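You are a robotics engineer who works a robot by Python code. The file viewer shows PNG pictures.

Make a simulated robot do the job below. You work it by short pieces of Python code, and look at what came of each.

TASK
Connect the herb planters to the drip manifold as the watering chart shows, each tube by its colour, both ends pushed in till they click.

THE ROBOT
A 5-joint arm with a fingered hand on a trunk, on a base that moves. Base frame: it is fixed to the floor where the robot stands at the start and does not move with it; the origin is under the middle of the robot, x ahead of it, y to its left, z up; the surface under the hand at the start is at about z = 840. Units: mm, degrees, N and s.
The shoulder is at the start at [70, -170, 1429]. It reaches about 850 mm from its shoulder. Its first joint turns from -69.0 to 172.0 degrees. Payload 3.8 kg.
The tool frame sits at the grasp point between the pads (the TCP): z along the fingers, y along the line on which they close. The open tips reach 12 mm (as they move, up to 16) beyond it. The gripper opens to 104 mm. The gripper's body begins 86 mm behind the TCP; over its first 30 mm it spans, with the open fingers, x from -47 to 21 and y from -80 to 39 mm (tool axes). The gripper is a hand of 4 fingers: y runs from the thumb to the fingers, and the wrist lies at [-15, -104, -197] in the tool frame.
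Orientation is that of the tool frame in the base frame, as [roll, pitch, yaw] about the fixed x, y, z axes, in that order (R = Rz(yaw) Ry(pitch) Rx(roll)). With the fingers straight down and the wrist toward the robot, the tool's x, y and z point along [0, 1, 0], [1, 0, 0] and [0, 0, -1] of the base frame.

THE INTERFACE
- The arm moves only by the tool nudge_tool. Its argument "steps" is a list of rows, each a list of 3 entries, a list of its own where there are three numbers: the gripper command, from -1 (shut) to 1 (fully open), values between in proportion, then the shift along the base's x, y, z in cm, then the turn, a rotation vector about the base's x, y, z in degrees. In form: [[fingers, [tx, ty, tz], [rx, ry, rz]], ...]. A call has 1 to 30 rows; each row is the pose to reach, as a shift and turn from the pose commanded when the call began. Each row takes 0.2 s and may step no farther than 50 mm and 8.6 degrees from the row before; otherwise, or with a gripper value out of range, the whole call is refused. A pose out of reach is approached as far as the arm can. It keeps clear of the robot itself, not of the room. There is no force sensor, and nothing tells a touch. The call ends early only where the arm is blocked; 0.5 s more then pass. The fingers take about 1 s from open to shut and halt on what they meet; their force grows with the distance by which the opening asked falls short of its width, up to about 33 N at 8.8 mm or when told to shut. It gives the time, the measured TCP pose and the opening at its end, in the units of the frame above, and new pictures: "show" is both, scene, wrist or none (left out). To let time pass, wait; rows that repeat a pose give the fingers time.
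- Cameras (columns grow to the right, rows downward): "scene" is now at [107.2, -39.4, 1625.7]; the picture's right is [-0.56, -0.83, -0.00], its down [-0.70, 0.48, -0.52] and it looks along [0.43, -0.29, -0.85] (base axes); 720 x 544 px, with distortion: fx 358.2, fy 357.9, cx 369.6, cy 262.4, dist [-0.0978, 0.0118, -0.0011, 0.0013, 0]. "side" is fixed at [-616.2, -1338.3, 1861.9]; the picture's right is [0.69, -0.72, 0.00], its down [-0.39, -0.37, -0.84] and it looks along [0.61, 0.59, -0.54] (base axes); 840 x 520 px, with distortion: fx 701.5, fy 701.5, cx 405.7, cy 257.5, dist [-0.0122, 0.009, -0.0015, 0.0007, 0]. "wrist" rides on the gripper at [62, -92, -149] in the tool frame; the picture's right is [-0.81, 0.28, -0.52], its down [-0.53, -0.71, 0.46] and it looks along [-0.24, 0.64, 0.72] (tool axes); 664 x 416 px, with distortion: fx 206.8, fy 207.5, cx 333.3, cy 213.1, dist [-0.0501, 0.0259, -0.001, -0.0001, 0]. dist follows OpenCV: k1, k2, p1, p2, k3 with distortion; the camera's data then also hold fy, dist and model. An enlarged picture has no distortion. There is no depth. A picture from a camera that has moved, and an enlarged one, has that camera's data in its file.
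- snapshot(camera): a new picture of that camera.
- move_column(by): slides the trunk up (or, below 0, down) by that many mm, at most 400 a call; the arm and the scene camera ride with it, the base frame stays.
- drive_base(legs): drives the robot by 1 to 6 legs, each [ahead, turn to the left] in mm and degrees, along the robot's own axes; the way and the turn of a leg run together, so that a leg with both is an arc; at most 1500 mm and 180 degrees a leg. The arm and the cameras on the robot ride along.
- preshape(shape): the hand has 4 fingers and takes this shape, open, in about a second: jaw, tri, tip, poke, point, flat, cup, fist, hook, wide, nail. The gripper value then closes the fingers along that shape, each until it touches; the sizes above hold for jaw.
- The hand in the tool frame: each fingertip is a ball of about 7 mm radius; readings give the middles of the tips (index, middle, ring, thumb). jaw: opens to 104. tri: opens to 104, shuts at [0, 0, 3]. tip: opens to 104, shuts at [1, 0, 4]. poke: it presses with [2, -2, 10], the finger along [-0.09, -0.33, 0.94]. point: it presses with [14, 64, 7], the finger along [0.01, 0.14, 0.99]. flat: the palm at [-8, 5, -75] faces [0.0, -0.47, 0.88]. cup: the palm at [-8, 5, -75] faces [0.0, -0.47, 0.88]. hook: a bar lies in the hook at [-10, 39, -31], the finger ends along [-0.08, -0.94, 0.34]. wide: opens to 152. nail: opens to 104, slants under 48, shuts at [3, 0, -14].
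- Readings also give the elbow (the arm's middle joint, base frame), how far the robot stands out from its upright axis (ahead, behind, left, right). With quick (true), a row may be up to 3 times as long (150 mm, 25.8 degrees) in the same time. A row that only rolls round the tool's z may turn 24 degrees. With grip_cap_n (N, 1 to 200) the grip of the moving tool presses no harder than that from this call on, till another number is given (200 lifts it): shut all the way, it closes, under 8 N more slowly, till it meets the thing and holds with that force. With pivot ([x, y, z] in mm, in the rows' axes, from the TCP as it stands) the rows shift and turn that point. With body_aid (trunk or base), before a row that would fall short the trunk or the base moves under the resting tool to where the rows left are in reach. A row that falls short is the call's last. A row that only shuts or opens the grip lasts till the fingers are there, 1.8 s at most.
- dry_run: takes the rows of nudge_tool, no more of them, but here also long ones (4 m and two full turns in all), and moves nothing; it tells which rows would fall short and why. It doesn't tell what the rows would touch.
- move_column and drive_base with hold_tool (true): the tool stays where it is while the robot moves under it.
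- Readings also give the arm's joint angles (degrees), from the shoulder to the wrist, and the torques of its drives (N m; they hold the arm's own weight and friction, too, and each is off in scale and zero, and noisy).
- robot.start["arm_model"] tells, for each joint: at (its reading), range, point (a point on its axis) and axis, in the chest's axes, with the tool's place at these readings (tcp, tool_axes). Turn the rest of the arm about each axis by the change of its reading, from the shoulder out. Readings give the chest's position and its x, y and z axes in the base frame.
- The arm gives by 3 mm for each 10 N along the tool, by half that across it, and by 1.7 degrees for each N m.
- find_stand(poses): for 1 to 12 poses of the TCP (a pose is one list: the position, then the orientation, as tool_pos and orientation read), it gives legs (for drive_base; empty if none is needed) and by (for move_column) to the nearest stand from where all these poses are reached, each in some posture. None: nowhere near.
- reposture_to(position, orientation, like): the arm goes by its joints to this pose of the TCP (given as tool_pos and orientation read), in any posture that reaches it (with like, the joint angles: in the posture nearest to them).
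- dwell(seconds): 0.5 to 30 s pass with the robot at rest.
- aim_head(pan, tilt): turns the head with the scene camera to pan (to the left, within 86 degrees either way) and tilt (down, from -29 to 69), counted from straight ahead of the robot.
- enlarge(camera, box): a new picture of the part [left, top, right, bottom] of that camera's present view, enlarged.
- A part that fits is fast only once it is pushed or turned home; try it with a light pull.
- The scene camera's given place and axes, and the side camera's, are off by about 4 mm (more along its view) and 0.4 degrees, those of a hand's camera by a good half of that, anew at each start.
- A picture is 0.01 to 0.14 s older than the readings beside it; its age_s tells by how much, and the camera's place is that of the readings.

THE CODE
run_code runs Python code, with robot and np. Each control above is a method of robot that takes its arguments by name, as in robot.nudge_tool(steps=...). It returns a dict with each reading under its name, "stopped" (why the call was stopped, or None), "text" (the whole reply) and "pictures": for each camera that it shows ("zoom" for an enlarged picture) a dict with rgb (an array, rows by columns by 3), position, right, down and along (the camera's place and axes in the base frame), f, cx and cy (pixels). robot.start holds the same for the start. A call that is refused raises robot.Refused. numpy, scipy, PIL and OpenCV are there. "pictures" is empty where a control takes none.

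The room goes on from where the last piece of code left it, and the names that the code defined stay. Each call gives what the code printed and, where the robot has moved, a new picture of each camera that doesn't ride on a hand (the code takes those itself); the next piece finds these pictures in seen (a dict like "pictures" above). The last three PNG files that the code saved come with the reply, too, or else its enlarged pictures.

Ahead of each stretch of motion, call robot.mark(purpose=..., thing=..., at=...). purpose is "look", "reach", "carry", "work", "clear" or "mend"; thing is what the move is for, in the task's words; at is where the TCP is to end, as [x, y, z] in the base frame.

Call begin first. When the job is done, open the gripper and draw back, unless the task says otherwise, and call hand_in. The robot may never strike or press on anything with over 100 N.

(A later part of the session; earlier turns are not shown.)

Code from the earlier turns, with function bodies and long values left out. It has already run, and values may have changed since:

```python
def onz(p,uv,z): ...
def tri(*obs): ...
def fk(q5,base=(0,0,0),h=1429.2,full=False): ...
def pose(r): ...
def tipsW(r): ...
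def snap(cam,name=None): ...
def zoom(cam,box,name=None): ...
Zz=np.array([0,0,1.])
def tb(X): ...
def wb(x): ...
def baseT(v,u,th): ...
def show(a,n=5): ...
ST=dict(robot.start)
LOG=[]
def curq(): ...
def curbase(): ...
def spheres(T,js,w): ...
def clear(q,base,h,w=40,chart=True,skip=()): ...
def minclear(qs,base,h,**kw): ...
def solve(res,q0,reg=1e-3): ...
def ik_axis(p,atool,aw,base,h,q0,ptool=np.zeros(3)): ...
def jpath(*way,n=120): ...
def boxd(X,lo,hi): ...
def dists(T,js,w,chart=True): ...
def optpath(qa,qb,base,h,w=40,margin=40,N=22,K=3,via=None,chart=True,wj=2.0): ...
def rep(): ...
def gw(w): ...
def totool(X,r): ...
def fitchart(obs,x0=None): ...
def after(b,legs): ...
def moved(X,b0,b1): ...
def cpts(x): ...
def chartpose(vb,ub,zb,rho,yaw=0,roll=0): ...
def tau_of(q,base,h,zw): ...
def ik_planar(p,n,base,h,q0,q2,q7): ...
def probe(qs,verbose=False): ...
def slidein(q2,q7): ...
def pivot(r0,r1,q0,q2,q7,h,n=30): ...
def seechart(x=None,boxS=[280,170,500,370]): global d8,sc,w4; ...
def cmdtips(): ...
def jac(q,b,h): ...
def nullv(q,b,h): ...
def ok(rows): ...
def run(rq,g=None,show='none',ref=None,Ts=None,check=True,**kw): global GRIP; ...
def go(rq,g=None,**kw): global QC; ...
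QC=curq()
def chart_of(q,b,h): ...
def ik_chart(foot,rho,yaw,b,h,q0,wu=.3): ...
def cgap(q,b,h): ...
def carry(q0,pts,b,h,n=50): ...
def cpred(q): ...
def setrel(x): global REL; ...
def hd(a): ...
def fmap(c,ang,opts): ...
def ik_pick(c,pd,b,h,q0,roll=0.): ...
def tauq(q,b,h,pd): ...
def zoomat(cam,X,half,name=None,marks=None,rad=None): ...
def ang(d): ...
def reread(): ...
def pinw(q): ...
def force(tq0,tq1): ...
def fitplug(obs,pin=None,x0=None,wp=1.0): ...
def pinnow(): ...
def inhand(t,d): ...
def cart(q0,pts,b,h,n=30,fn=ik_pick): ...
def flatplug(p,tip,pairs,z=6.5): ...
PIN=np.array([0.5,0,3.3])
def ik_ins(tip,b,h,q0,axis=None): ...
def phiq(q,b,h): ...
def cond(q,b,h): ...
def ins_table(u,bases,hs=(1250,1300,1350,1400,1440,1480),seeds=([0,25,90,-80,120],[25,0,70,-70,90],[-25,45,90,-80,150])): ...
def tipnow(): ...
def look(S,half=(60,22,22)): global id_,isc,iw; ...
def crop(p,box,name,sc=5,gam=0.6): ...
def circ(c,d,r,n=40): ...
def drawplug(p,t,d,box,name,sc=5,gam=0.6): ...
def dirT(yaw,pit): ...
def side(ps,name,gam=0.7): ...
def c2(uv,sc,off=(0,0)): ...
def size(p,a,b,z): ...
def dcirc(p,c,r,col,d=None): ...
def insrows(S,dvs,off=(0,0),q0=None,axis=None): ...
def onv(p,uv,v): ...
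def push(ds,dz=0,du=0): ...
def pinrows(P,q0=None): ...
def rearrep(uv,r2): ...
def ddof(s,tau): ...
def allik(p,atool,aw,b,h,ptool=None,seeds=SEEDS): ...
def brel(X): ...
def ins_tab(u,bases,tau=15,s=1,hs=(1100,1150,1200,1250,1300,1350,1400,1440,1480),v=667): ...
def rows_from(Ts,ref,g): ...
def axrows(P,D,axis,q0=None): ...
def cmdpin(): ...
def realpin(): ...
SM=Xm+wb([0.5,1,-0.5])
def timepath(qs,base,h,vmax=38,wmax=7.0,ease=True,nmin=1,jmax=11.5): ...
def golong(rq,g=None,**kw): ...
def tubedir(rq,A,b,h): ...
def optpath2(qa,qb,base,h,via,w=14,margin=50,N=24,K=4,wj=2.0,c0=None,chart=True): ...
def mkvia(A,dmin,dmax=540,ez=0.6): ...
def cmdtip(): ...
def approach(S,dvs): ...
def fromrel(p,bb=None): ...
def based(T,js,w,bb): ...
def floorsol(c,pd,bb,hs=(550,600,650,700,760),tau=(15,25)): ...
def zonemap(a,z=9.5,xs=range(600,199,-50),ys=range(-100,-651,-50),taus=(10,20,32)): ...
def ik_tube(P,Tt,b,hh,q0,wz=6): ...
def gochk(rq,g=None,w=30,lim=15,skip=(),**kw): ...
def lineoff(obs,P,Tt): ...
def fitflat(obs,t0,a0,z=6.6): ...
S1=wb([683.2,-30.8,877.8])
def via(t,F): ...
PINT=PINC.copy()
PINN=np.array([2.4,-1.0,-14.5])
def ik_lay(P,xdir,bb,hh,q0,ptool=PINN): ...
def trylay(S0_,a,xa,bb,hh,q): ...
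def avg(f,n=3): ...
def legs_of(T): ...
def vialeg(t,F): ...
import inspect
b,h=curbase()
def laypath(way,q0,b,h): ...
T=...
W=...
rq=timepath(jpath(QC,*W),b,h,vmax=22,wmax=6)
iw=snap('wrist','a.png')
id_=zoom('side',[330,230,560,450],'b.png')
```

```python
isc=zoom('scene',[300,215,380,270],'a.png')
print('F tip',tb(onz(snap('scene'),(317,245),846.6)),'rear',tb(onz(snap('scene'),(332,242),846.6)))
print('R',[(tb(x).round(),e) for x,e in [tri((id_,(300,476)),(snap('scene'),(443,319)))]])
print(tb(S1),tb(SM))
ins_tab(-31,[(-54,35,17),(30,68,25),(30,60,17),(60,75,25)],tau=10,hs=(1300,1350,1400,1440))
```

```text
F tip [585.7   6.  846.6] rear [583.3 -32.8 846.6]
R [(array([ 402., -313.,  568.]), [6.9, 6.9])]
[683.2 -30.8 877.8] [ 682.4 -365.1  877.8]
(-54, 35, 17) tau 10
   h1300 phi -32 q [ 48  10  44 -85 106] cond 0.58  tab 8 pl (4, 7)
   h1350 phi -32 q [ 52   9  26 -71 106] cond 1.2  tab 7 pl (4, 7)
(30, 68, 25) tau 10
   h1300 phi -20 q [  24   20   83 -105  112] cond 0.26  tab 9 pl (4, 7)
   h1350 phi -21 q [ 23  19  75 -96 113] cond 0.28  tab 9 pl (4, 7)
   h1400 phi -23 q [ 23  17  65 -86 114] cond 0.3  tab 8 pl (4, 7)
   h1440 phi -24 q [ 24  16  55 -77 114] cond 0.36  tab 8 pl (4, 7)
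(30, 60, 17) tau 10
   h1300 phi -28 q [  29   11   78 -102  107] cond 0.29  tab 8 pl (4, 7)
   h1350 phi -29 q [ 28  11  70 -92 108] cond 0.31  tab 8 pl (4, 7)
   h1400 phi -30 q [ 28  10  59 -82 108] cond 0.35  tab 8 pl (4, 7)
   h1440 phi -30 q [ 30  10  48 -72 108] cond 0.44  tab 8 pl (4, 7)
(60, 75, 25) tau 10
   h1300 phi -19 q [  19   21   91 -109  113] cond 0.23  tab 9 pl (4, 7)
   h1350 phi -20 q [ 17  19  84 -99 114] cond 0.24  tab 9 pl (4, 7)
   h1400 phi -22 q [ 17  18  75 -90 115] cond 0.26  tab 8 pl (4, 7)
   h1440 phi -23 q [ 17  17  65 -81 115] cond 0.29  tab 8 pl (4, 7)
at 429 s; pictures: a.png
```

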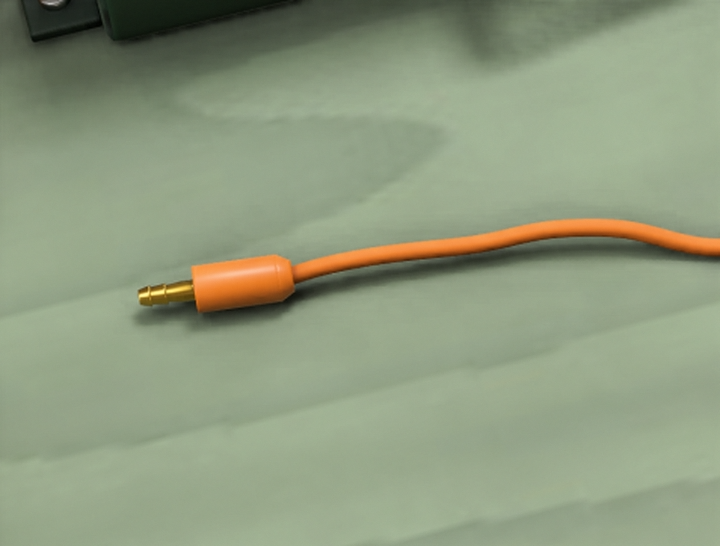

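```python
W=laypath([(506,-290,880,47),(524,-298,858,48)],QC,b,h)
rq=timepath(jpath(QC,*W),b,h,vmax=16,wmax=5);print(len(rq))
gochk(rq,w=14,skip=('table',))
iw=snap('wrist','a.png');id_=zoom('side',[330,230,560,450],'b.png')
print(tb(np.array(tipsW(ST))))
```

```text
[ -2.  34.  84. -63.  69.] [ 506. -290.  880.] xdir 46 x_z 0.05 z -1.00 y 0.02 (15, 10) (137, 6)
[  2.  33.  75. -56.  65.] [ 524. -298.  858.] xdir 47 x_z 0.05 z -1.00 y 0.02 (-7, 10) (118, 6)
6
t 432.5 tcp(tab) [ 520.6 -299.3  844.1] w 0.0 q [  1.7  32.8  75.  -56.2  65.2] base(tab) [-54.3  34.9] th 17.07 h 1399.6 | fk err [ 0.8 -1.2 -0.7] [-0. -0.  0.]
  q-QC [-0.4  0.1  0.5  0.  -0.3] lag(tab) [-1.8  0.   0. ]
[[ 526.8 -299.2  857.6]
 [ 509.6 -305.2  902. ]
 [ 498.1 -316.5  908.7]
 [ 515.8 -291.5  857.9]]
at 433 s; pictures: scene, side, a.png, b.png
```

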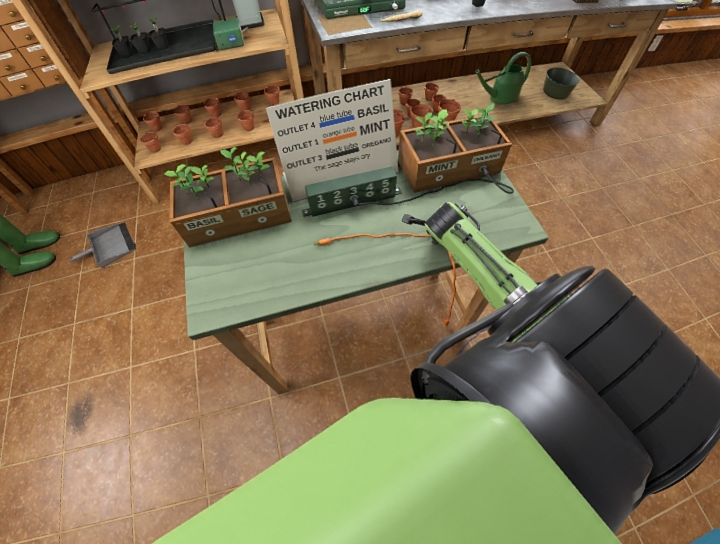

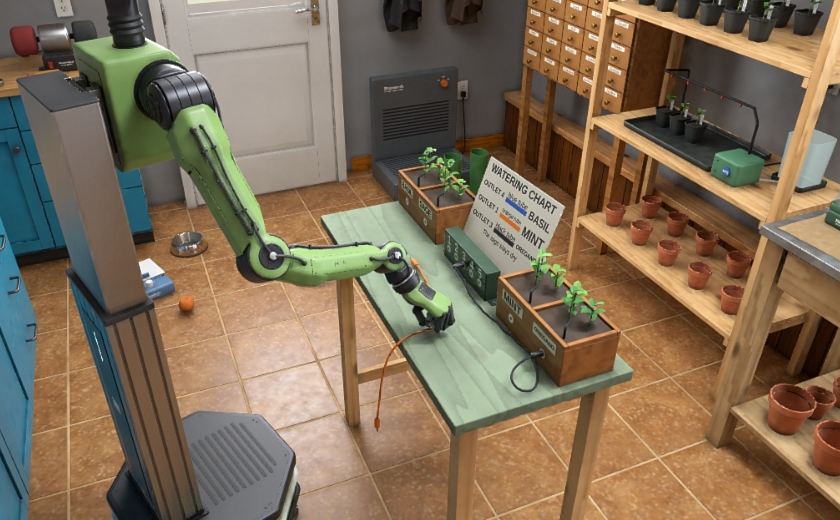

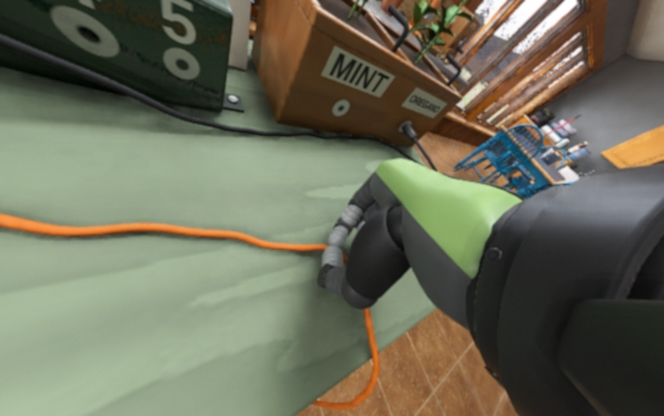

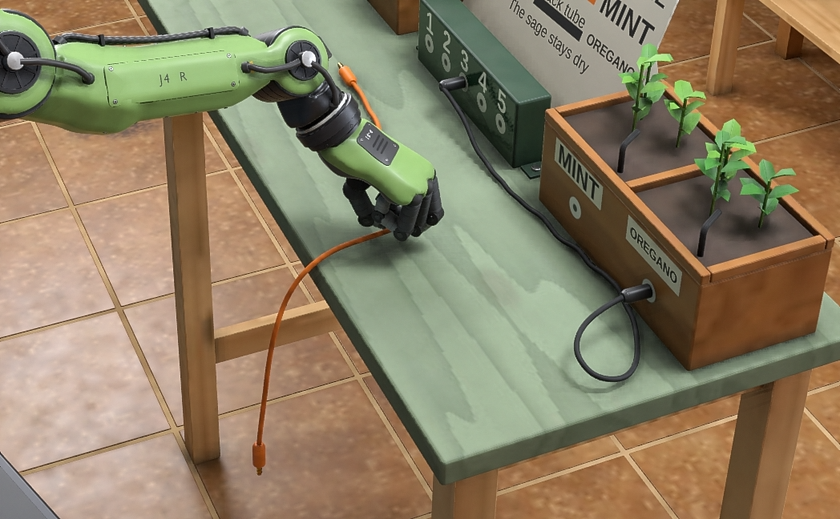

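```python
robot.mark(purpose='clear',thing='orange tube',at=wb([520,-285,925]).round().tolist())
W=laypath([(524,-298,861,48),(524,-298,863,48),(524,-297,876,48),(522,-292,900,49),(520,-282,925,50),(518,-270,940,52)],QC,b,h)
go(W,g=[gw(12),gw(20),gw(24),gw(28),gw(28),gw(28)])
iw=snap('wrist','a.png');id_=zoom('side',[330,230,560,450],'b.png')
```

```text
[  2.  33.  75. -57.  66.] [ 524. -298.  861.] xdir 47 x_z 0.05 z -1.00 y 0.02 (-4, 10) (119, 6)
[  2.  33.  76. -57.  66.] [ 524. -298.  863.] xdir 47 x_z 0.05 z -1.00 y 0.02 (-2, 10) (119, 6)
[  1.  34.  79. -60.  66.] [ 524. -297.  876.] xdir 47 x_z 0.04 z -1.00 y 0.03 (11, 10) (119, 6)
[ -0.  35.  85. -65.  67.] [ 522. -292.  900.] xdir 47 x_z 0.03 z -1.00 y 0.05 (35, 10) (121, 6)
[ -1.  36.  91. -70.  67.] [ 520. -282.  925.] xdir 48 x_z 0.03 z -1.00 y 0.06 (60, 10) (123, 6)
[ -2.  36.  95. -72.  66.] [ 518. -270.  940.] xdir 49 x_z 0.02 z -1.00 y 0.07 (75, 10) (125, 6)
t 435.2 tcp(tab) [ 515.5 -274.2  925.9] w 28.0 q [ -2.   36.5  95.5 -72.4  65.8] base(tab) [-54.2  34.8] th 17.07 h 1399.6 | fk err [ 0.3  0.  -0.5] [-0.  -0.2 -0.1]
  q-QC [-0.5  0.2  0.4 -0.  -0.4] lag(tab) [-2.5 -1.  -0.1]
at 436 s; pictures: scene, side, a.png, b.png
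```

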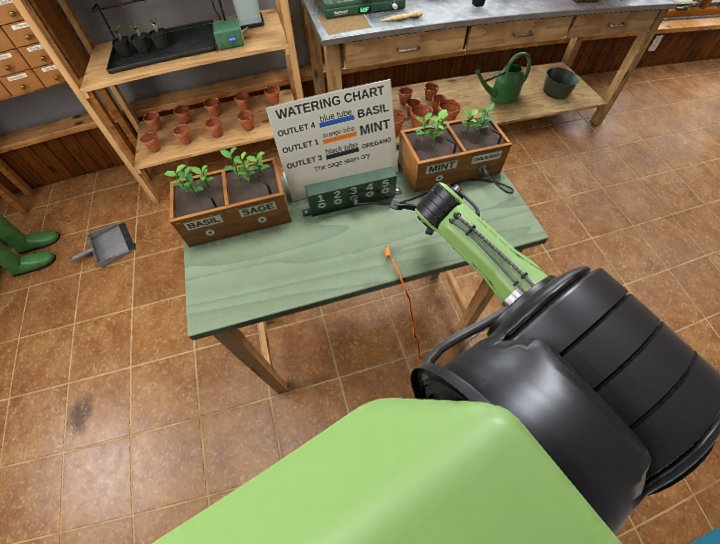

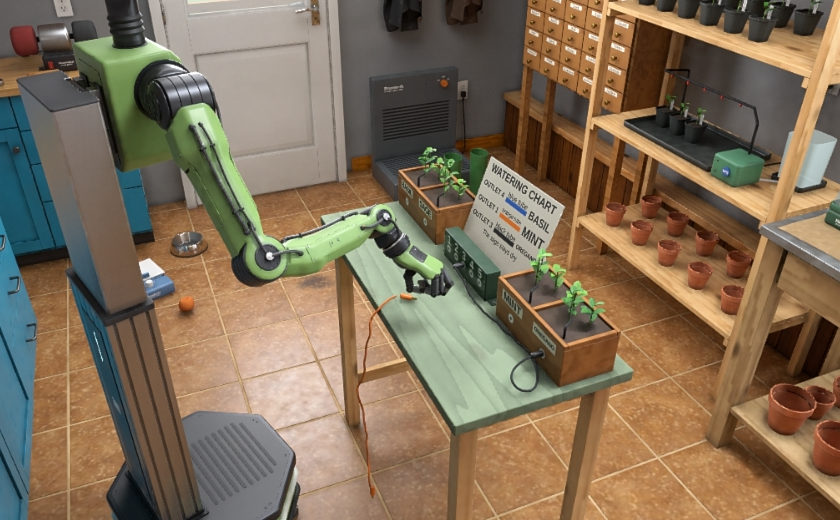

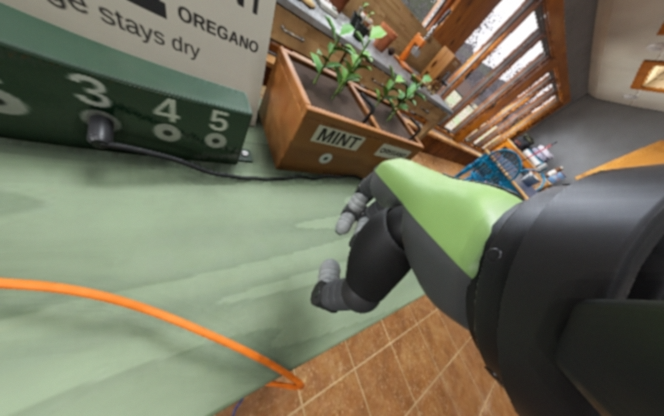

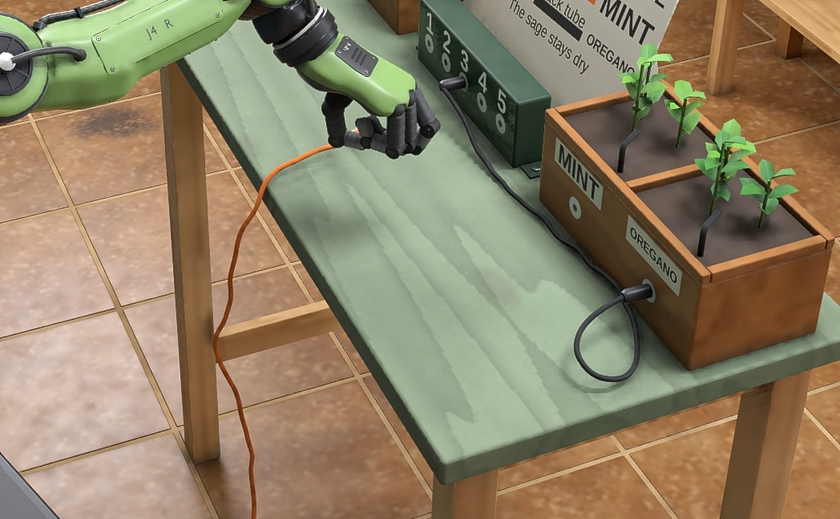

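```python
snap('wrist','a.png');snap('side','b.png');snap('scene','c.png')
```

```text
at 438 s; pictures: a.png, b.png, c.png
```

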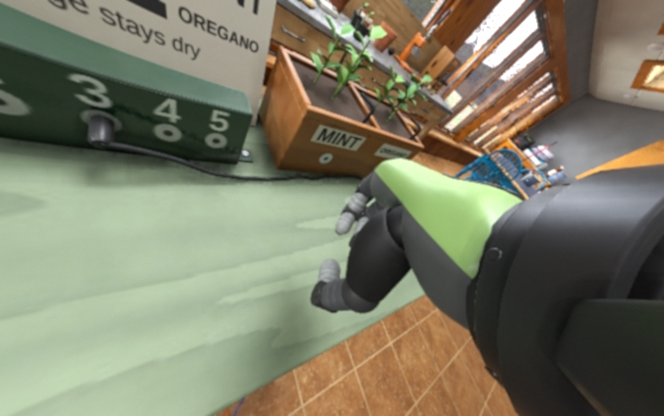

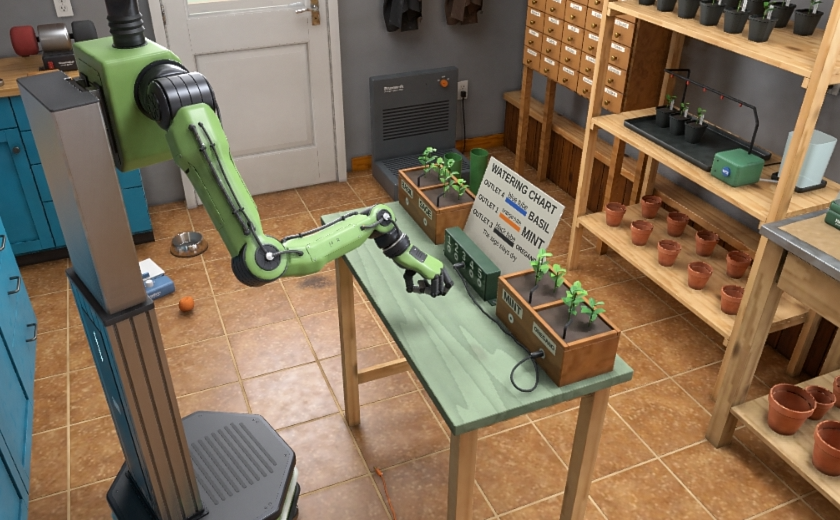

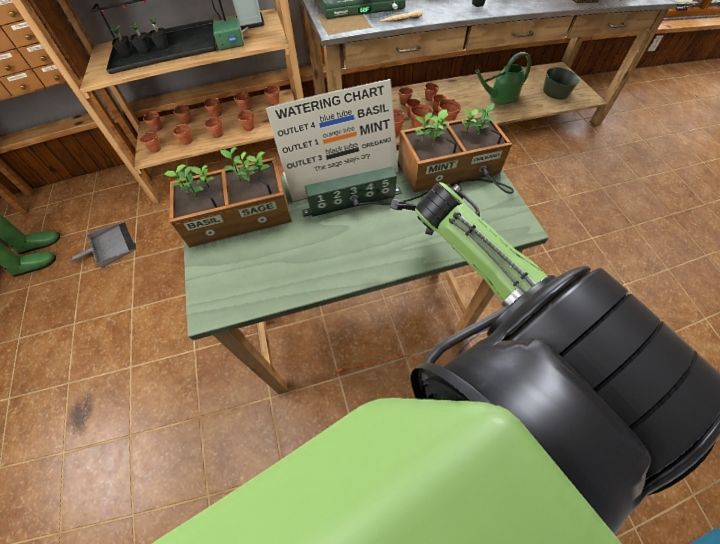

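```python
z1=zoom('scene',[320,310,460,415],'a.png');z2=zoom('side',[320,430,465,520],'b.png');z3=zoom('wrist',[200,340,330,416],'c.png')
```

```text
at 438 s; pictures: a.png, b.png, c.png
```

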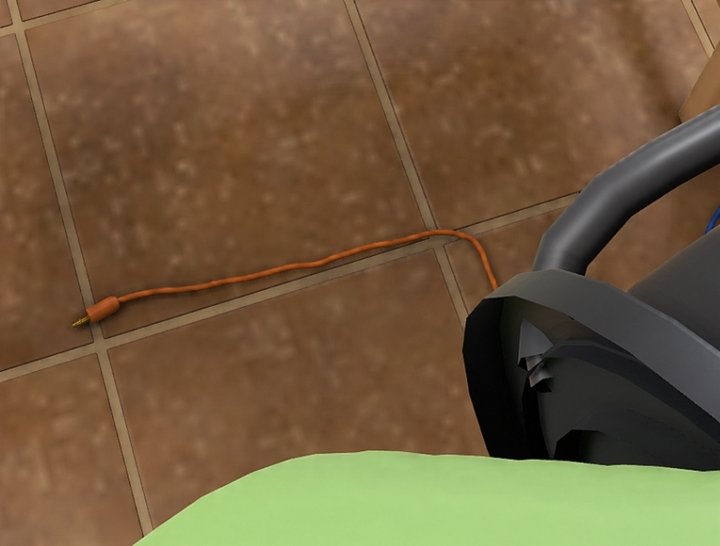

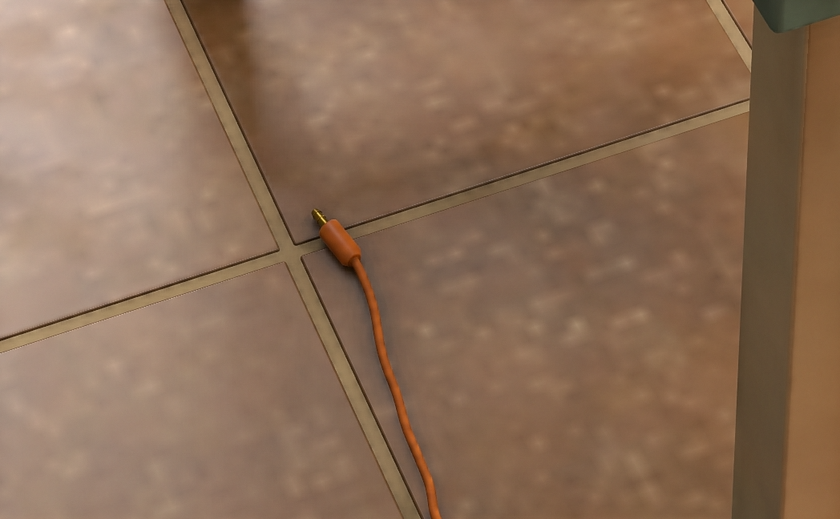

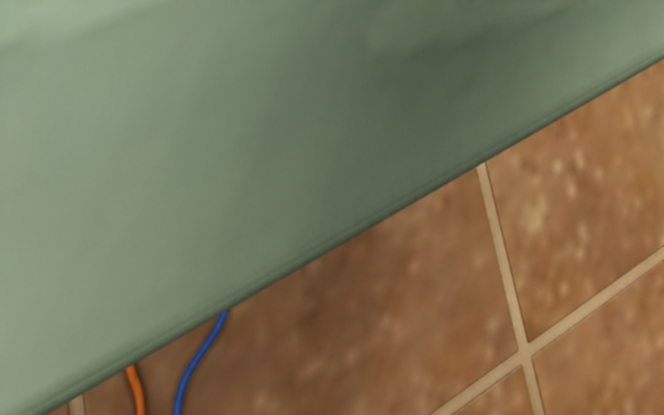

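```python
for uv in [(72,325),(118,300),(200,285),(300,263),(400,240),(450,232),(478,245),(495,287),(715,215)]:
    print(uv,tb(onz(z1,uv,4)).round())
for uv in [(316,210),(355,260),(380,345),(435,515)]:
    print(uv,tb(onz(z2,uv,4)).round())
for uv in [(130,368),(142,412),(225,312),(178,412)]:
    print(uv,tb(onz(z3,uv,4)).round())
print([ (l['time_s'],np.round(l['joint angles']).tolist(),np.round(l['chest position']).tolist(),l['shape'],l['width']) for l in LOG[-22:]])
```

```text
(72, 325) [484.  66.   4.]
(118, 300) [493.  22.   4.]
(200, 285) [484. -51.   4.]
(300, 263) [ 476. -141.    4.]
(400, 240) [ 469. -233.    4.]
(450, 232) [ 462. -278.    4.]
(478, 245) [ 444. -298.    4.]
(495, 287) [ 405. -299.    4.]
(715, 215) [ 406. -512.    4.]
(316, 210) [481.  72.   4.]
(355, 260) [490.  29.   4.]
(380, 345) [481. -33.   4.]
(435, 515) [ 468. -151.    4.]
(130, 368) [ 284. -290.    4.]
(142, 412) [ 257. -295.    4.]
(225, 312) [ 285. -354.    4.]
(178, 412) [ 245. -316.    4.]
[(334.7, [14.0, 27.0, 0.0, 56.0, 0.0, -42.0, 69.0], [-36.0, 54.0, 1003.0], 'nail', 25.8), (339.9, [14.0, 27.0, 0.0, 56.0, 0.0, -42.0, 69.0], [-37.0, 54.0, 604.0], 'nail', 25.3), (341.1, [20.0, 25.0, 0.0, 43.0, 0.0, -36.0, 67.0], [-37.0, 54.0, 604.0], 'nail', 25.3), (342.6, [20.0, 25.0, 0.0, 42.0, 0.0, -34.0, 67.0], [-37.0, 54.0, 604.0], 'nail', 10.4), (344.2, [13.0, 28.0, 0.0, 61.0, 0.0, -46.0, 70.0], [-37.0, 54.0, 604.0], 'nail', 9.2), (346.9, [-35.0, 51.0, 0.0, 124.0, 0.0, -88.0, 123.0], [-37.0, 54.0, 604.0], 'nail', 8.4), (352.4, [-35.0, 50.0, 0.0, 124.0, 0.0, -88.0, 122.0], [-37.0, 55.0, 999.0], 'nail', 6.5), (358.0, [-35.0, 51.0, 0.0, 124.0, 0.0, -89.0, 123.0], [-37.0, 54.0, 1392.0], 'nail', 0.0), (362.9, [-35.0, 50.0, 0.0, 124.0, 0.0, -89.0, 122.0], [-36.0, 54.0, 998.0], 'nail', 0.0), (365.8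, [-18.0, 46.0, 0.0, 63.0, 0.0, -62.0, 145.0], [-36.0, 54.0, 998.0], 'nail', 20.9), (370.7, [-17.0, 46.0, 0.0, 63.0, 0.0, -63.0, 146.0], [-37.0, 54.0, 601.0], 'nail', 20.9), (373.3, [-16.0, 45.0, 0.0, 46.0, 0.0, -24.0, 130.0], [-37.0, 54.0, 602.0], 'nail', 18.0), (374.2, [-15.0, 45.0, 0.0, 45.0, 0.0, -24.0, 130.0], [-37.0, 54.0, 602.0], 'nail', 10.0), (375.9, [-28.0, 53.0, 0.0, 65.0, 0.0, -37.0, 141.0], [-37.0, 54.0, 602.0], 'nail', 0.0), (378.4, [-42.0, 58.0, 0.0, 132.0, 0.0, -104.0, 128.0], [-37.0, 54.0, 602.0], 'nail', 0.0), (384.3, [-42.0, 59.0, 0.0, 133.0, 0.0, -104.0, 129.0], [-37.0, 53.0, 998.0], 'nail', 0.0), (404.1, [-42.0, 58.0, 0.0, 132.0, 0.0, -104.0, 129.0], [-36.0, 54.0, 1400.0], 'nail', 0.0), (409.9, [2.0, 9.0, 0.0, 140.0, 0.0, -111.0, 3.0], [-36.0, 54.0, 1400.0], 'nail', 0.0), (413.9, [24.0, -1.0, 0.0, 127.0, 0.0, -111.0, 52.0], [-36.0, 54.0, 1400.0], 'nail', 0.0), (424.1, [-6.0, 36.0, 0.0, 94.0, 0.0, -69.0, 72.0], [-36.0, 54.0, 1400.0], 'nail', 0.0), (432.5, [2.0, 33.0, 0.0, 75.0, 0.0, -56.0, 65.0], [-36.0, 54.0, 1400.0], 'nail', 0.0), (435.2, [-2.0, 36.0, 0.0, 96.0, 0.0, -72.0, 66.0], [-36.0, 54.0, 1400.0], 'nail', 28.0)]
at 438 s; pictures: none, as the robot has not moved
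```

```python
def pickrange(v,u,bb,hs=(1250,1330,1400,1480),z=847):
    bq=baseT(*bb);out={}
    for a in range(-120,121,15):
        best=None
        for hh in hs:
            for seed in ([10,20,90,-70,30],[0,40,80,-60,120],[-10,60,70,-40,160],[20,20,80,-70,-100]):
                pd=dirT(a,0);q,e=ik_pick(wb([v,u,z]),pd,bq,hh,seed);T=fk(q,bq,hh)
                tau=np.degrees(np.arctan2(pd@T[:3,2],pd@T[:3,0]))
                if e<8 and -2<tau<38 and T[2,2]<-0.6 and q[2]>22 and q[1]>-12:
                    if best is None or abs(tau-15)+3*e<abs(best[0]-15)+3*best[2]:best=(tau,hh,e)
        if best:out[a]=(round(best[0]),best[1])
    return out
for bb in [(30,68,25),(30,68,5),(60,68,10),(30,-100,0)]:
    for v,u in [(540,130),(540,-100),(540,-300),(540,-450),(490,-520)]:
        print(bb,(v,u),pickrange(v,u,bb))
```

```text
(30, 68, 25) (540, 130) {75: (34, 1250), 90: (17, 1250), 105: (6, 1480)}
(30, 68, 25) (540, -100) {-90: (25, 1400), 45: (9, 1250), 60: (9, 1330), 75: (9, 1480), 90: (19, 1250), 105: (33, 1250)}
(30, 68, 25) (540, -300) {-60: (25, 1400), -45: (22, 1400), -30: (19, 1400), -15: (18, 1400), 0: (18, 1400), 15: (18, 1400), 30: (19, 1400), 45: (18, 1330), 60: (10, 1330), 75: (2, 1330), 120: (-1, 1330)}
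(30, 68, 25) (540, -450) {-75: (36, 1330), -60: (31, 1400), -45: (34, 1400), -30: (34, 1400), -15: (18, 1480), 0: (20, 1480), 15: (22, 1480), 30: (19, 1330), 45: (11, 1330), 60: (37, 1330), 75: (10, 1330)}
(30, 68, 25) (490, -520) {-15: (35, 1400), 0: (30, 1400), 15: (25, 1400), 30: (23, 1400), 45: (23, 1400)}
(30, 68, 5) (540, 130) {}
(30, 68, 5) (540, -100) {-105: (16, 1330), 60: (17, 1250), 75: (9, 1480), 90: (-2, 1480)}
(30, 68, 5) (540, -300) {15: (24, 1250), 30: (13, 1330), 45: (12, 1480), 60: (-1, 1480), 75: (0, 1250)}
(30, 68, 5) (540, -450) {-30: (14, 1250), -15: (31, 1250), 0: (29, 1330), 15: (6, 1400), 30: (6, 1480), 60: (5, 1250)}
(30, 68, 5) (490, -520) {-75: (11, 1250), -60: (12, 1250), -45: (12, 1330), -30: (24, 1330), -15: (13, 1400), 0: (29, 1400), 15: (36, 1250), 30: (28, 1250), 45: (19, 1250), 60: (8, 1250), 75: (-2, 1250)}
(60, 68, 10) (540, 130) {75: (31, 1480), 90: (19, 1480), 105: (8, 1480)}
(60, 68, 10) (540, -100) {-90: (10, 1400), -75: (-1, 1400), 45: (38, 1250), 60: (14, 1250), 75: (9, 1480), 90: (-2, 1480)}
(60, 68, 10) (540, -300) {-105: (23, 1330), -75: (7, 1400), -15: (14, 1250), 0: (15, 1250), 15: (13, 1330), 30: (28, 1330), 45: (13, 1480), 60: (16, 1250)}
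(60, 68, 10) (540, -450) {-90: (12, 1250), -75: (10, 1330), -60: (14, 1330), -45: (18, 1330), -30: (24, 1330), -15: (8, 1400), 0: (22, 1400), 15: (14, 1480), 30: (-1, 1480), 75: (22, 1250)}
(60, 68, 10) (490, -520) {-90: (32, 1250), -75: (28, 1330), -60: (16, 1400), -45: (23, 1400), -30: (26, 1400), -15: (28, 1400), 0: (15, 1480), 15: (31, 1330), 30: (28, 1330), 45: (35, 1330)}
(30, -100, 0) (540, 130) {}
(30, -100, 0) (540, -100) {75: (25, 1480)}
(30, -100, 0) (540, -300) {45: (33, 1250), 60: (15, 1250), 75: (6, 1480)}
(30, -100, 0) (540, -450) {30: (15, 1250), 45: (16, 1480), 60: (2, 1480)}
(30, -100, 0) (490, -520) {-90: (4, 1330), 0: (20, 1250), 15: (6, 1250), 30: (15, 1400), 45: (6, 1480)}
at 438 s; pictures: none, as the robot has not moved
```

```python
for l in LOG[-13:-6]:
    T=pose(l);print(l['time_s'],'tcp',tb(T[:3,3]).round(1),'xdir %.0f'%ang(T[:3,0]),'Rz',T[2,:3].round(3),'w',l['width'],'tips tool',np.array(l['fingertips'])[[0,3]].tolist(),'tips z',tipsW(l)[[0,3],2].round(1),'tq',np.round(l['joint torques'],1))
print(ST['fingertips'])
b,h=curbase()
def ik_cage(P,td,bb,hh,q0,phi=-1.,pt=np.array([2.4,-1,-10.])):
    def res(q):
        T=fk(q,bb,hh);y=T[:3,1];return np.r_[T[:3,3]+T[:3,:3]@pt-P,150*(y[2]-np.sin(np.radians(phi))),100*(y@td)]
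    return solve(res,np.array(q0,float))
for v in (300,335,370):
  for hh in (560,600,640,680):
    td=dirT(-3,0);q,e=ik_cage(wb([v,-293,9]),td,b,hh,[-16,45,46,-24,130]);T,js=fk(q,b,hh,True)
    print(v,hh,q.round(),'e %.1f'%e,'tau %.0f'%np.degrees(np.arctan2(td@T[:3,2],td@T[:3,0])),'base',based(T,js,18,b)[0].min().round(),{k:x for k,x in clear(q,b,hh,w=18).items() if x[0]<150})
```

```text
365.8 tcp [ 347.5 -546.9  425.1] xdir -21 Rz [ 0.4  0.1 -0.9] w 20.9 tips tool [[3.1, 18.2, -12.8], [3.3, -18.8, -14.9]] tips z [439.8 438.1] tq [ 2.  16.3  0.1  0.9  0.1 -0.3  0. ]
370.7 tcp [ 346.6 -547.    26.6] xdir -22 Rz [ 0.4  0.1 -0.9] w 20.9 tips tool [[3.1, 18.2, -12.8], [3.3, -18.8, -14.9]] tips z [41.3 39.7] tq [ 2.2 15.4  0.   0.9  0.1 -0.2  0. ]
373.3 tcp [ 375.2 -555.4   -5.1] xdir 1 Rz [ 0.4 -0.  -0.9] w 18.0 tips tool [[2.7, 17.0, -14.5], [2.7, -17.9, -15.4]] tips z [ 8.8 10.2] tq [ 0.7 16.5  0.1  0.7  0.1 -0.1  0. ]
374.2 tcp [ 373.8 -557.    -5. ] xdir 1 Rz [ 0.4 -0.  -0.9] w 10.0 tips tool [[3.3, 11.1, -13.3], [2.9, -12.5, -15.2]] tips z [ 8.2 10.1] tq [ 1.3 13.4 -0.1  0.8  0.1  0.2 -0. ]
375.9 tcp [ 376.1 -557.6   47.3] xdir 2 Rz [ 0.4  0.  -0.9] w 0.0 tips tool [[4.8, 4.7, -13.2], [3.1, -9.7, -14.0]] tips z [61.5 60.8] tq [ 1.  16.   0.1  0.3  0.  -0.1  0. ]
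378.4 tcp [ 299.6 -333.6  189.2] xdir 16 Rz [ 0.1  0.2 -1. ] w 0.0 tips tool [[4.8, 4.7, -13.2], [3.1, -9.7, -14.0]] tips z [203.4 201.3] tq [ 0.3  9.7  0.1  2.2  0.1 -0.4  0.1]
384.3 tcp [ 297.6 -334.5  587.8] xdir 16 Rz [ 0.1  0.2 -1. ] w 0.0 tips tool [[4.8, 4.7, -13.2], [3.1, -9.7, -14.0]] tips z [602.  599.8] tq [ 1.   9.8 -0.1  2.4  0.1 -0.6  0. ]
[[2.3, 22.4, -13.9], [-8.8, -4.9, -47.1], [-25.9, -7.1, -55.0], [1.0, -21.7, -15.2]]
300 560 [ -12.   29.   94. -109.  103.] e 0.7 tau -18 base -28.0 {}
300 600 [  -9.   27.   84. -102.  102.] e 6.4 tau -19 base -16.0 {}
300 640 [ -6.  25.  72. -95. 102.] e 12.0 tau -20 base 9.0 {}
300 680 [ -2.  23.  60. -85. 102.] e 17.7 tau -19 base 35.0 {}
335 560 [  -8.   29.   90. -106.  103.] e 3.1 tau -14 base -27.0 {}
335 600 [ -5.  27.  80. -99. 103.] e 8.8 tau -15 base -15.0 {}
335 640 [ -2.  25.  69. -91. 102.] e 14.5 tau -16 base 15.0 {}
335 680 [  2.  23.  56. -82. 102.] e 20.4 tau -15 base 49.0 {}
370 560 [  -4.   29.   86. -103.  104.] e 6.0 tau -11 base -26.0 {}
370 600 [ -1.  27.  76. -96. 103.] e 11.7 tau -12 base -14.0 {}
370 640 [  2.  25.  65. -87. 103.] e 17.4 tau -12 base 22.0 {}
370 680 [  6.  23.  52. -77. 103.] e 23.4 tau -11 base 62.0 {}
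at 438 s; pictures: none, as the robot has not moved
```

```python
for th in (17,25,30,35,42):
  bq=baseT(-54,35,th)
  for v in (290,335,380):
    o=[]
    for hh in (560,590,620,650,680,710,740):
        td=dirT(-3,0);q,e=ik_cage(wb([v,-293,9]),td,bq,hh,[-16,45,46,-40,130]);T,js=fk(q,bq,hh,True)
        bc=based(T,js,18,bq)[0].min()
        if e<6 and bc>12:o.append('h%d %s e%.0f tau%.0f bc%.0f'%(hh,q.round().astype(int),e,np.degrees(np.arctan2(td@T[:3,2],td@T[:3,0])),bc))
    print(th,v,' | '.join(o))
print('segment along u')
for th in (17,25):
  bq=baseT(-54,35,th)
  for v,u in ((478,-130),(472,-200),(466,-255)):
    o=[]
    for hh in (560,590,620,650,680,710,740):
        td=dirT(87,0);q,e=ik_cage(wb([v,u,9]),td,bq,hh,[10,25,60,-50,30]);T,js=fk(q,bq,hh,True)
        bc=based(T,js,18,bq)[0].min()
        if e<6 and bc>12:o.append('h%d %s e%.0f tau%.0f bc%.0f'%(hh,q.round().astype(int),e,np.degrees(np.arctan2(td@T[:3,2],td@T[:3,0])),bc))
    print(th,u,' | '.join(o))
```

```text
17 290 
17 335 
17 380 
25 290 h680 [ -6  25  58 -87 104] e0 tau-24 bc27 | h710 [ -2  23  47 -79 105] e5 tau-23 bc50
25 335 h650 [-11  28  72 -86 114] e0 tau-10 bc15 | h680 [ -1  26  54 -83 105] e3 tau-19 bc45
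25 380 h560 [-23  37  97 -87 132] e0 tau11 bc18 | h590 [-18  33  88 -86 126] e0 tau5 bc12 | h650 [  1  28  58 -86 106] e2 tau-15 bc38
30 290 h710 [-14  25  59 -73 119] e0 tau-11 bc19 | h740 [  0  23  33 -67 109] e2 tau-20 bc56
30 335 h560 [-38  40 104 -83 148] e0 tau14 bc20 | h590 [-33  36  97 -81 142] e0 tau10 bc18 | h620 [-28  33  89 -79 136] e0 tau6 bc16 | h650 [-23  30  79 -77 130] e0 tau2 bc15 | h680 [-16  28  67 -75 124] e0 tau-4 bc24 | h710 [ -5  26  49 -72 115] e0 tau-12 bc53
30 380 h560 [-32  40  99 -82 146] e0 tau17 bc32 | h590 [-27  37  92 -80 140] e0 tau12 bc27 | h620 [-22  34  83 -78 134] e0 tau8 bc25 | h650 [-16  31  72 -76 127] e0 tau3 bc33 | h680 [ -8  29  58 -73 120] e0 tau-4 bc42 | h710 [  5  27  35 -67 111] e4 tau-12 bc83
35 290 h620 [-40  33  94 -76 147] e0 tau7 bc12 | h650 [-35  31  85 -74 142] e0 tau4 bc14 | h680 [-29  28  76 -71 137] e0 tau1 bc15 | h710 [-23  26  64 -67 132] e0 tau-3 bc18 | h740 [-14  24  48 -62 125] e0 tau-8 bc26
35 335 h560 [-45  42 105 -80 159] e0 tau17 bc28 | h590 [-40  38  98 -77 153] e0 tau14 bc28 | h620 [-35  35  90 -75 147] e0 tau11 bc26 | h650 [-30  32  81 -72 141] e0 tau7 bc25 | h680 [-24  29  71 -69 136] e0 tau3 bc26 | h710 [-17  27  58 -65 130] e0 tau-1 bc30 | h740 [ -5  25  37 -59 121] e0 tau-8 bc50
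35 380 h560 [-39  43 100 -78 158] e0 tau20 bc43 | h590 [-34  39  93 -76 152] e0 tau17 bc39 | h620 [-29  36  84 -73 146] e0 tau13 bc36 | h650 [-24  33  75 -70 140] e0 tau9 bc35 | h680 [-17  30  64 -67 134] e0 tau5 bc37 | h710 [ -9  28  49 -62 127] e0 tau-0 bc52 | h740 [  5  27  22 -51 118] e5 tau-6 bc89
42 290 h620 [-47  34  94 -72 159] e0 tau11 bc17 | h650 [-42  31  85 -69 154] e0 tau8 bc17 | h680 [-37  29  76 -65 149] e0 tau6 bc18 | h710 [-30  26  66 -61 144] e0 tau3 bc20 | h740 [-23  24  52 -56 139] e0 tau-0 bc23
42 335 h560 [-53  44 104 -76 171] e1 tau19 bc27 | h590 [-48  40  97 -73 165] e0 tau17 bc33 | h620 [-43  36  90 -70 160] e0 tau14 bc35 | h650 [-38  33  81 -67 154] e0 tau12 bc34 | h680 [-32  30  72 -64 149] e0 tau9 bc35 | h710 [-25  28  60 -59 144] e0 tau6 bc37 | h740 [-17  26  45 -53 138] e0 tau2 bc41
42 380 h560 [-48  45  99 -74 171] e1 tau23 bc49 | h590 [-43  41  92 -71 165] e0 tau21 bc51 | h620 [-38  38  85 -68 159] e0 tau18 bc47 | h650 [-32  35  76 -65 153] e0 tau15 bc46 | h680 [-26  32  66 -61 148] e0 tau11 bc46 | h710 [-19  30  53 -56 142] e0 tau8 bc48 | h740 [ -8  28  33 -48 134] e0 tau3 bc54
segment along u
17 -130 h680 [  5  14  57 -28  23] e0 tau-1 bc19 | h710 [ 10  13  43 -19  22] e0 tau-0 bc47 | h740 [23 12 11  0 19] e2 tau0 bc89
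17 -200 h650 [ -1  21  67 -35  23] e0 tau-8 bc13 | h680 [  3  19  56 -27  22] e0 tau-7 bc33 | h710 [  8  18  41 -18  21] e0 tau-6 bc59 | h740 [21 16 11  0 17] e4 tau-6 bc103
17 -255 h650 [ -2  25  65 -33  23] e0 tau-12 bc25 | h680 [  2  23  53 -25  22] e0 tau-11 bc45 | h710 [  8  21  38 -15  19] e0 tau-10 bc72
25 -130 h680 [ -2  20  61 -28  34] e0 tau-1 bc22 | h710 [  3  18  48 -19  32] e0 tau-0 bc46 | h740 [12 17 26 -6 29] e0 tau0 bc76
25 -200 h650 [ -8  27  70 -34  36] e0 tau-8 bc18 | h680 [ -4  25  59 -27  34] e0 tau-7 bc35 | h710 [  1  23  46 -18  32] e0 tau-6 bc57 | h740 [12 21 20 -3 27] e0 tau-5 bc91
25 -255 h560 [-18  39  91 -52  41] e0 tau-18 bc34 | h590 [-16  36  84 -46  40] e0 tau-16 bc31 | h620 [-14  34  76 -39  38] e0 tau-14 bc31 | h650 [-10  31  67 -32  36] e0 tau-12 bc34 | h680 [ -6  29  56 -24  34] e0 tau-11 bc46 | h710 [  0  26  41 -14  31] e0 tau-10 bc68 | h740 [15 24 11  3 24] e4 tau-10 bc106
at 438 s; pictures: none, as the robot has not moved
```

```python
b,h=curbase();bq=baseT(-54,35,33)
td=dirT(-3,0)
for hh in (660,690):
  for v,z in ((340,9),(325,45),(305,55),(290,60)):
    q,e=ik_cage(wb([v,-293,z]),td,bq,hh,[-16,45,46,-40,130]);T,js=fk(q,bq,hh,True)
    mc=min(clear(q,bq,x,w=22)['table'] for x in np.arange(hh,1401,20))
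    print(hh,v,z,q.round(),'e %.1f'%e,'tau %.0f'%np.degrees(np.arctan2(td@T[:3,2],td@T[:3,0])),'bc',based(T,js,18,bq)[0].min().round(),'table on the way down',mc)
```

```text
660 340 9 [-25.  31.  77. -73. 135.] e 0.0 tau 4 bc 23.0 table on the way down (13, 4)
660 325 45 [-33.  34.  89. -77. 142.] e 0.0 tau 8 bc 25.0 table on the way down (37, 4)
660 305 55 [-37.  34.  94. -78. 144.] e 0.0 tau 8 bc 22.0 table on the way down (57, 4)
660 290 60 [-40.  34.  97. -79. 145.] e 0.0 tau 7 bc 20.0 table on the way down (71, 4)
690 340 9 [-18.  28.  65. -70. 129.] e 0.0 tau -0 bc 25.0 table on the way down (2, 4)
690 325 45 [-28.  31.  80. -74. 137.] e 0.0 tau 4 bc 32.0 table on the way down (28, 4)
690 305 55 [-32.  31.  86. -76. 139.] e 0.0 tau 4 bc 25.0 table on the way down (48, 4)
690 290 60 [-34.  31.  88. -77. 140.] e 0.0 tau 4 bc 23.0 table on the way down (62, 4)
at 438 s; pictures: none, as the robot has not moved
```

```python
qpre,e=ik_cage(wb([308,-293,55]),td,bq,690,[-32,31,86,-76,139])
qs=optpath2(QC,qpre,b,h,None,w=28,margin=60)
print(minclear(qs,b,h,w=28)['table'],qs[::20].round())
rq=timepath(qs,b,h);print(len(rq))
robot.mark(purpose='mend',thing='orange tube: pick it up from the floor again',at=wb([340,-293,0]).round().tolist())
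gochk(rq,g=gw(20),w=28)
iw=snap('wrist','a.png')
```

```text
(59, 7) [[ -2.  36.  95. -72.  66.]
 [-10.  39. 102. -80.  80.]
 [-18.  41. 106. -85.  94.]
 [-24.  40. 104. -86. 107.]
 [-27.  37.  98. -83. 118.]
 [-30.  34.  93. -80. 129.]]
12
t 440.5 tcp(tab) [ 198.8 -380.6  754.7] w 20.1 q [-31.9  31.3  85.4 -75.3 138.5] base(tab) [-54.4  34.9] th 17.07 h 1399.6 | fk err [ 1.  -0.5 -0.3] [-0.1  0.1 -0.1]
  q-QC [-0.3  0.1  0.1  0.2 -0.5] lag(tab) [-2.  -0.6  0. ]
at 440 s; pictures: scene, side, a.png
```

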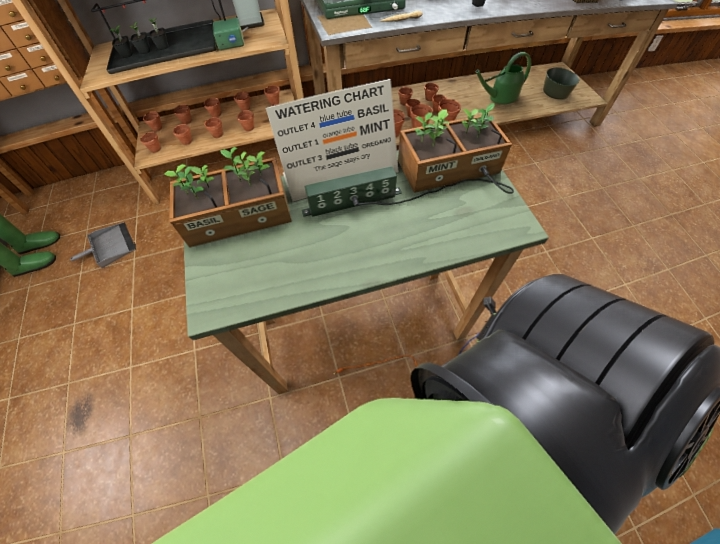

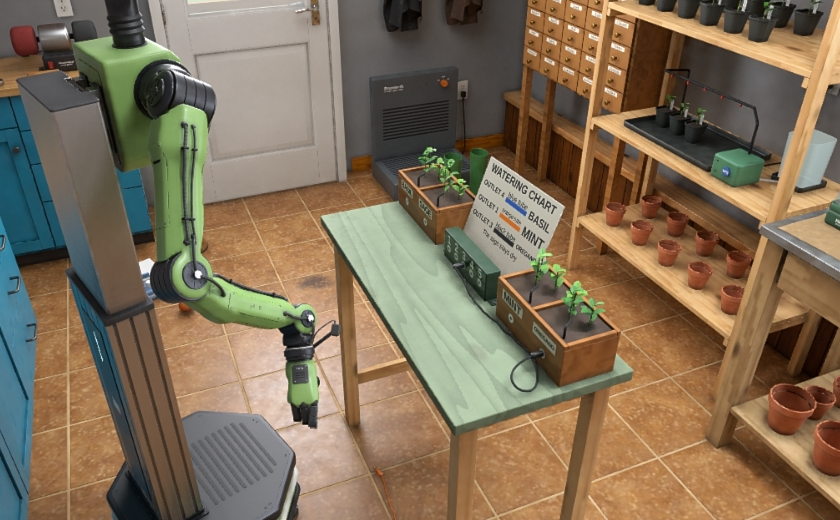

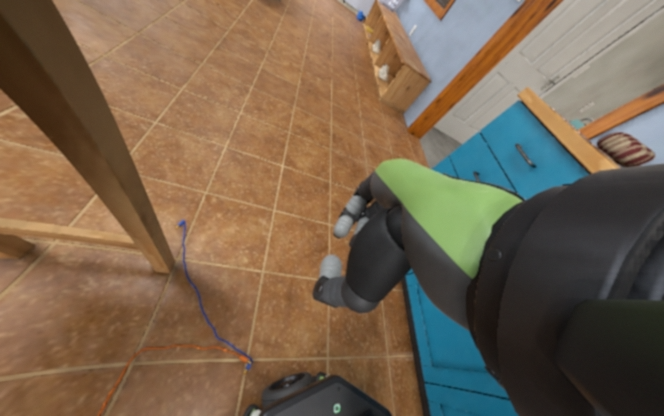

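```python
z1=zoom('wrist',[125,305,285,405],'a.png');z2=zoom('wrist',[205,330,285,385],'b.png')
```

```text
at 440 s; pictures: a.png, b.png
```

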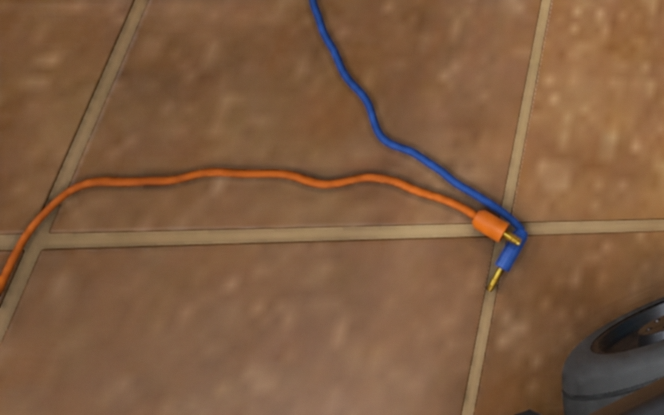

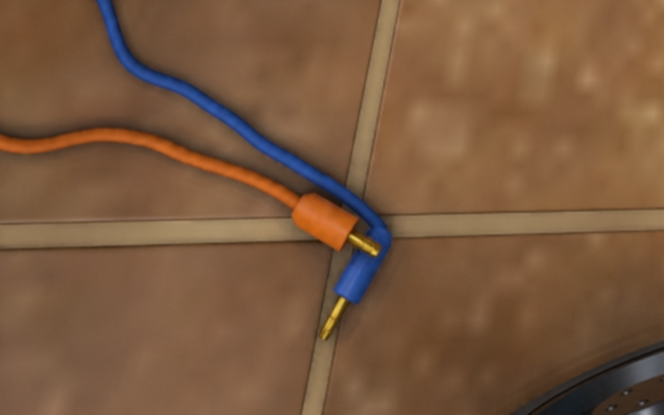

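```python
pts=[(520,242),(478,214),(430,195),(375,177),(325,184),(280,175),(215,172),(160,181),(90,183),(55,202),(25,238),(2,285)]
PP=np.array([tb(onz(z1,uv,3)) for uv in pts]);s=np.r_[0,np.cumsum(np.linalg.norm(np.diff(PP,axis=0),axis=1))]
for p,x in zip(PP,s):print(p.round(),round(x))
print('blue',[tb(onz(z1,uv,3)).round().tolist() for uv in [(490,291),(518,243),(522,228),(470,192),(385,140),(345,75),(314,0)]])
```

```text
[ 132. -249.    3.] 0
[ 171. -269.    3.] 43
[ 211. -283.    3.] 86
[ 256. -295.    3.] 133
[ 291. -291.    3.] 168
[ 324. -297.    3.] 202
[ 368. -299.    3.] 246
[ 401. -294.    3.] 279
[ 443. -293.    3.] 321
[ 459. -281.    3.] 340
[ 467. -261.    3.] 362
[ 468. -235.    3.] 388
blue [[149.0, -217.0, 3.0], [134.0, -248.0, 3.0], [133.0, -258.0, 3.0], [181.0, -284.0, 3.0], [256.0, -321.0, 3.0], [300.0, -368.0, 3.0], [340.0, -423.0, 3.0]]
at 440 s; pictures: none, as the robot has not moved
```

```python
def ik_hi(P,xa,bb,hh,q0,wx=25):
    xd=dirT(xa,0)
    def res(q):
        T=fk(q,bb,hh);x=T[:3,0].copy();x[2]=0;x/=np.linalg.norm(x)
        return np.r_[3*(T[:3,3]+T[:3,:3]@PINN-P),wx*(x-xd),30*(T[:3,2]+Zz),40*T[2,1],2*max(0,32-q[2]),2*max(0,q[2]-135),2*max(0,-109-q[3]),2*max(0,-58-q[0]),2*max(0,-8-q[1])]
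    return solve(res,np.array(q0,float))
for bb in (baseT(-54,35,33),baseT(25,79,25)):
  for P in [(300,50,1335),(400,100,1335),(520,120,1335),(520,50,1280),(520,-50,1200),(520,-150,1100),(520,-250,980),(520,-320,870)]:
    for seed in ([40,10,110,-105,30],[50,50,100,-105,60]):
        q,e=ik_hi(wb(P),85,bb,1485,seed);T=fk(q,bb,1485)
        print(P,q.round(),tb(T[:3,3]+T[:3,:3]@PINN).round(),'xdir %.0f'%ang(T[:3,0]),T[2,:3].round(2))
  print()
```

```text
(300, 50, 1335) [  15.    3.  143. -114.  -30.] [ 419.  120. 1247.] xdir 145 [-0.4  0.  -0.9]
(300, 50, 1335) [  15.    3.  143. -114.  -30.] [ 419.  120. 1247.] xdir 145 [-0.4  0.  -0.9]
(400, 100, 1335) [  24.    5.  143. -114.  -27.] [ 452.  129. 1309.] xdir 139 [-0.4  0.2 -0.9]
(400, 100, 1335) [  24.    5.  143. -114.  -27.] [ 452.  129. 1309.] xdir 139 [-0.4  0.2 -0.9]
(520, 120, 1335) [  30.   16.  133. -111.   38.] [ 520.  120. 1335.] xdir 92 [ 0.3  0.2 -0.9]
(520, 120, 1335) [  30.   16.  133. -111.   38.] [ 520.  120. 1335.] xdir 92 [ 0.3  0.2 -0.9]
(520, 50, 1280) [  20.   26.  134. -111.   38.] [ 520.   50. 1280.] xdir 88 [ 0.1  0.2 -1. ]
(520, 50, 1280) [  20.   26.  134. -111.   38.] [ 520.   50. 1280.] xdir 88 [ 0.1  0.2 -1. ]
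(520, -50, 1200) [   7.   38.  128. -110.   45.] [ 520.  -50. 1200.] xdir 78 [-0.2  0.1 -1. ]
(520, -50, 1200) [   7.   38.  128. -110.   45.] [ 520.  -50. 1200.] xdir 78 [-0.2  0.1 -1. ]
(520, -150, 1100) [-15.  50. 117. -88.  61.] [ 520. -150. 1100.] xdir 74 [-0.3  0.1 -0.9]
(520, -150, 1100) [-15.  50. 117. -88.  61.] [ 520. -150. 1100.] xdir 74 [-0.3  0.1 -0.9]
(520, -250, 980) [-35.  59.  89. -29.  85.] [ 520. -250.  980.] xdir 84 [ 0.   0.1 -1. ]
(520, -250, 980) [-35.  59.  89. -29.  85.] [ 520. -250.  980.] xdir 84 [ 0.   0.1 -1. ]
(520, -320, 870) [-15.  42.  54. -16.  61.] [ 520. -320.  870.] xdir 79 [-0.1  0.1 -1. ]
(520, -320, 870) [-15.  42.  54. -16.  61.] [ 520. -320.  870.] xdir 79 [-0.1  0.1 -1. ]

(300, 50, 1335) [   6.   -9.  143. -114.  -31.] [ 434.  141. 1191.] xdir 141 [-0.2 -0.  -1. ]
(300, 50, 1335) [   6.   -9.  143. -114.  -31.] [ 434.  141. 1191.] xdir 141 [-0.2 -0.  -1. ]
(400, 100, 1335) [  19.   -7.  143. -114.  -30.] [ 494.  157. 1276.] xdir 138 [-0.3  0.2 -0.9]
(400, 100, 1335) [  19.   -7.  143. -114.  -30.] [ 494.  157. 1276.] xdir 138 [-0.3  0.2 -0.9]
(520, 120, 1335) [  27.    2.  143. -114.  -21.] [ 536.  127. 1328.] xdir 126 [-0.3  0.3 -0.9]
(520, 120, 1335) [  27.    2.  143. -114.  -21.] [ 536.  127. 1328.] xdir 126 [-0.3  0.3 -0.9]
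(520, 50, 1280) [  18.   14.  143. -114.  -16.] [ 535.   54. 1271.] xdir 122 [-0.4  0.1 -0.9]
(520, 50, 1280) [  18.   14.  143. -114.  -16.] [ 535.   54. 1271.] xdir 122 [-0.4  0.1 -0.9]
(520, -50, 1200) [   0.   34.  141. -111.   36.] [ 521.  -50. 1199.] xdir 83 [-0.2  0.1 -1. ]
(520, -50, 1200) [   0.   34.  141. -111.   36.] [ 521.  -50. 1199.] xdir 83 [-0.2  0.1 -1. ]
(520, -150, 1100) [-56.  98. 127. -60. 121.] [ 520. -150. 1100.] xdir 83 [-0.1  0.1 -1. ]
(520, -150, 1100) [-56.  98. 127. -60. 121.] [ 520. -150. 1100.] xdir 83 [-0.1  0.1 -1. ]
(520, -250, 980) [-41.  61.  96. -28.  83.] [ 520. -250.  980.] xdir 85 [ 0.   0.1 -1. ]
(520, -250, 980) [-41.  61.  96. -28.  83.] [ 520. -250.  980.] xdir 85 [ 0.   0.1 -1. ]
(520, -320, 870) [-22.  42.  63. -15.  58.] [ 520. -320.  870.] xdir 79 [-0.1  0.1 -1. ]
(520, -320, 870) [-22.  42.  63. -15.  58.] [ 520. -320.  870.] xdir 79 [-0.1  0.1 -1. ]
at 440 s; pictures: none, as the robot has not moved
```

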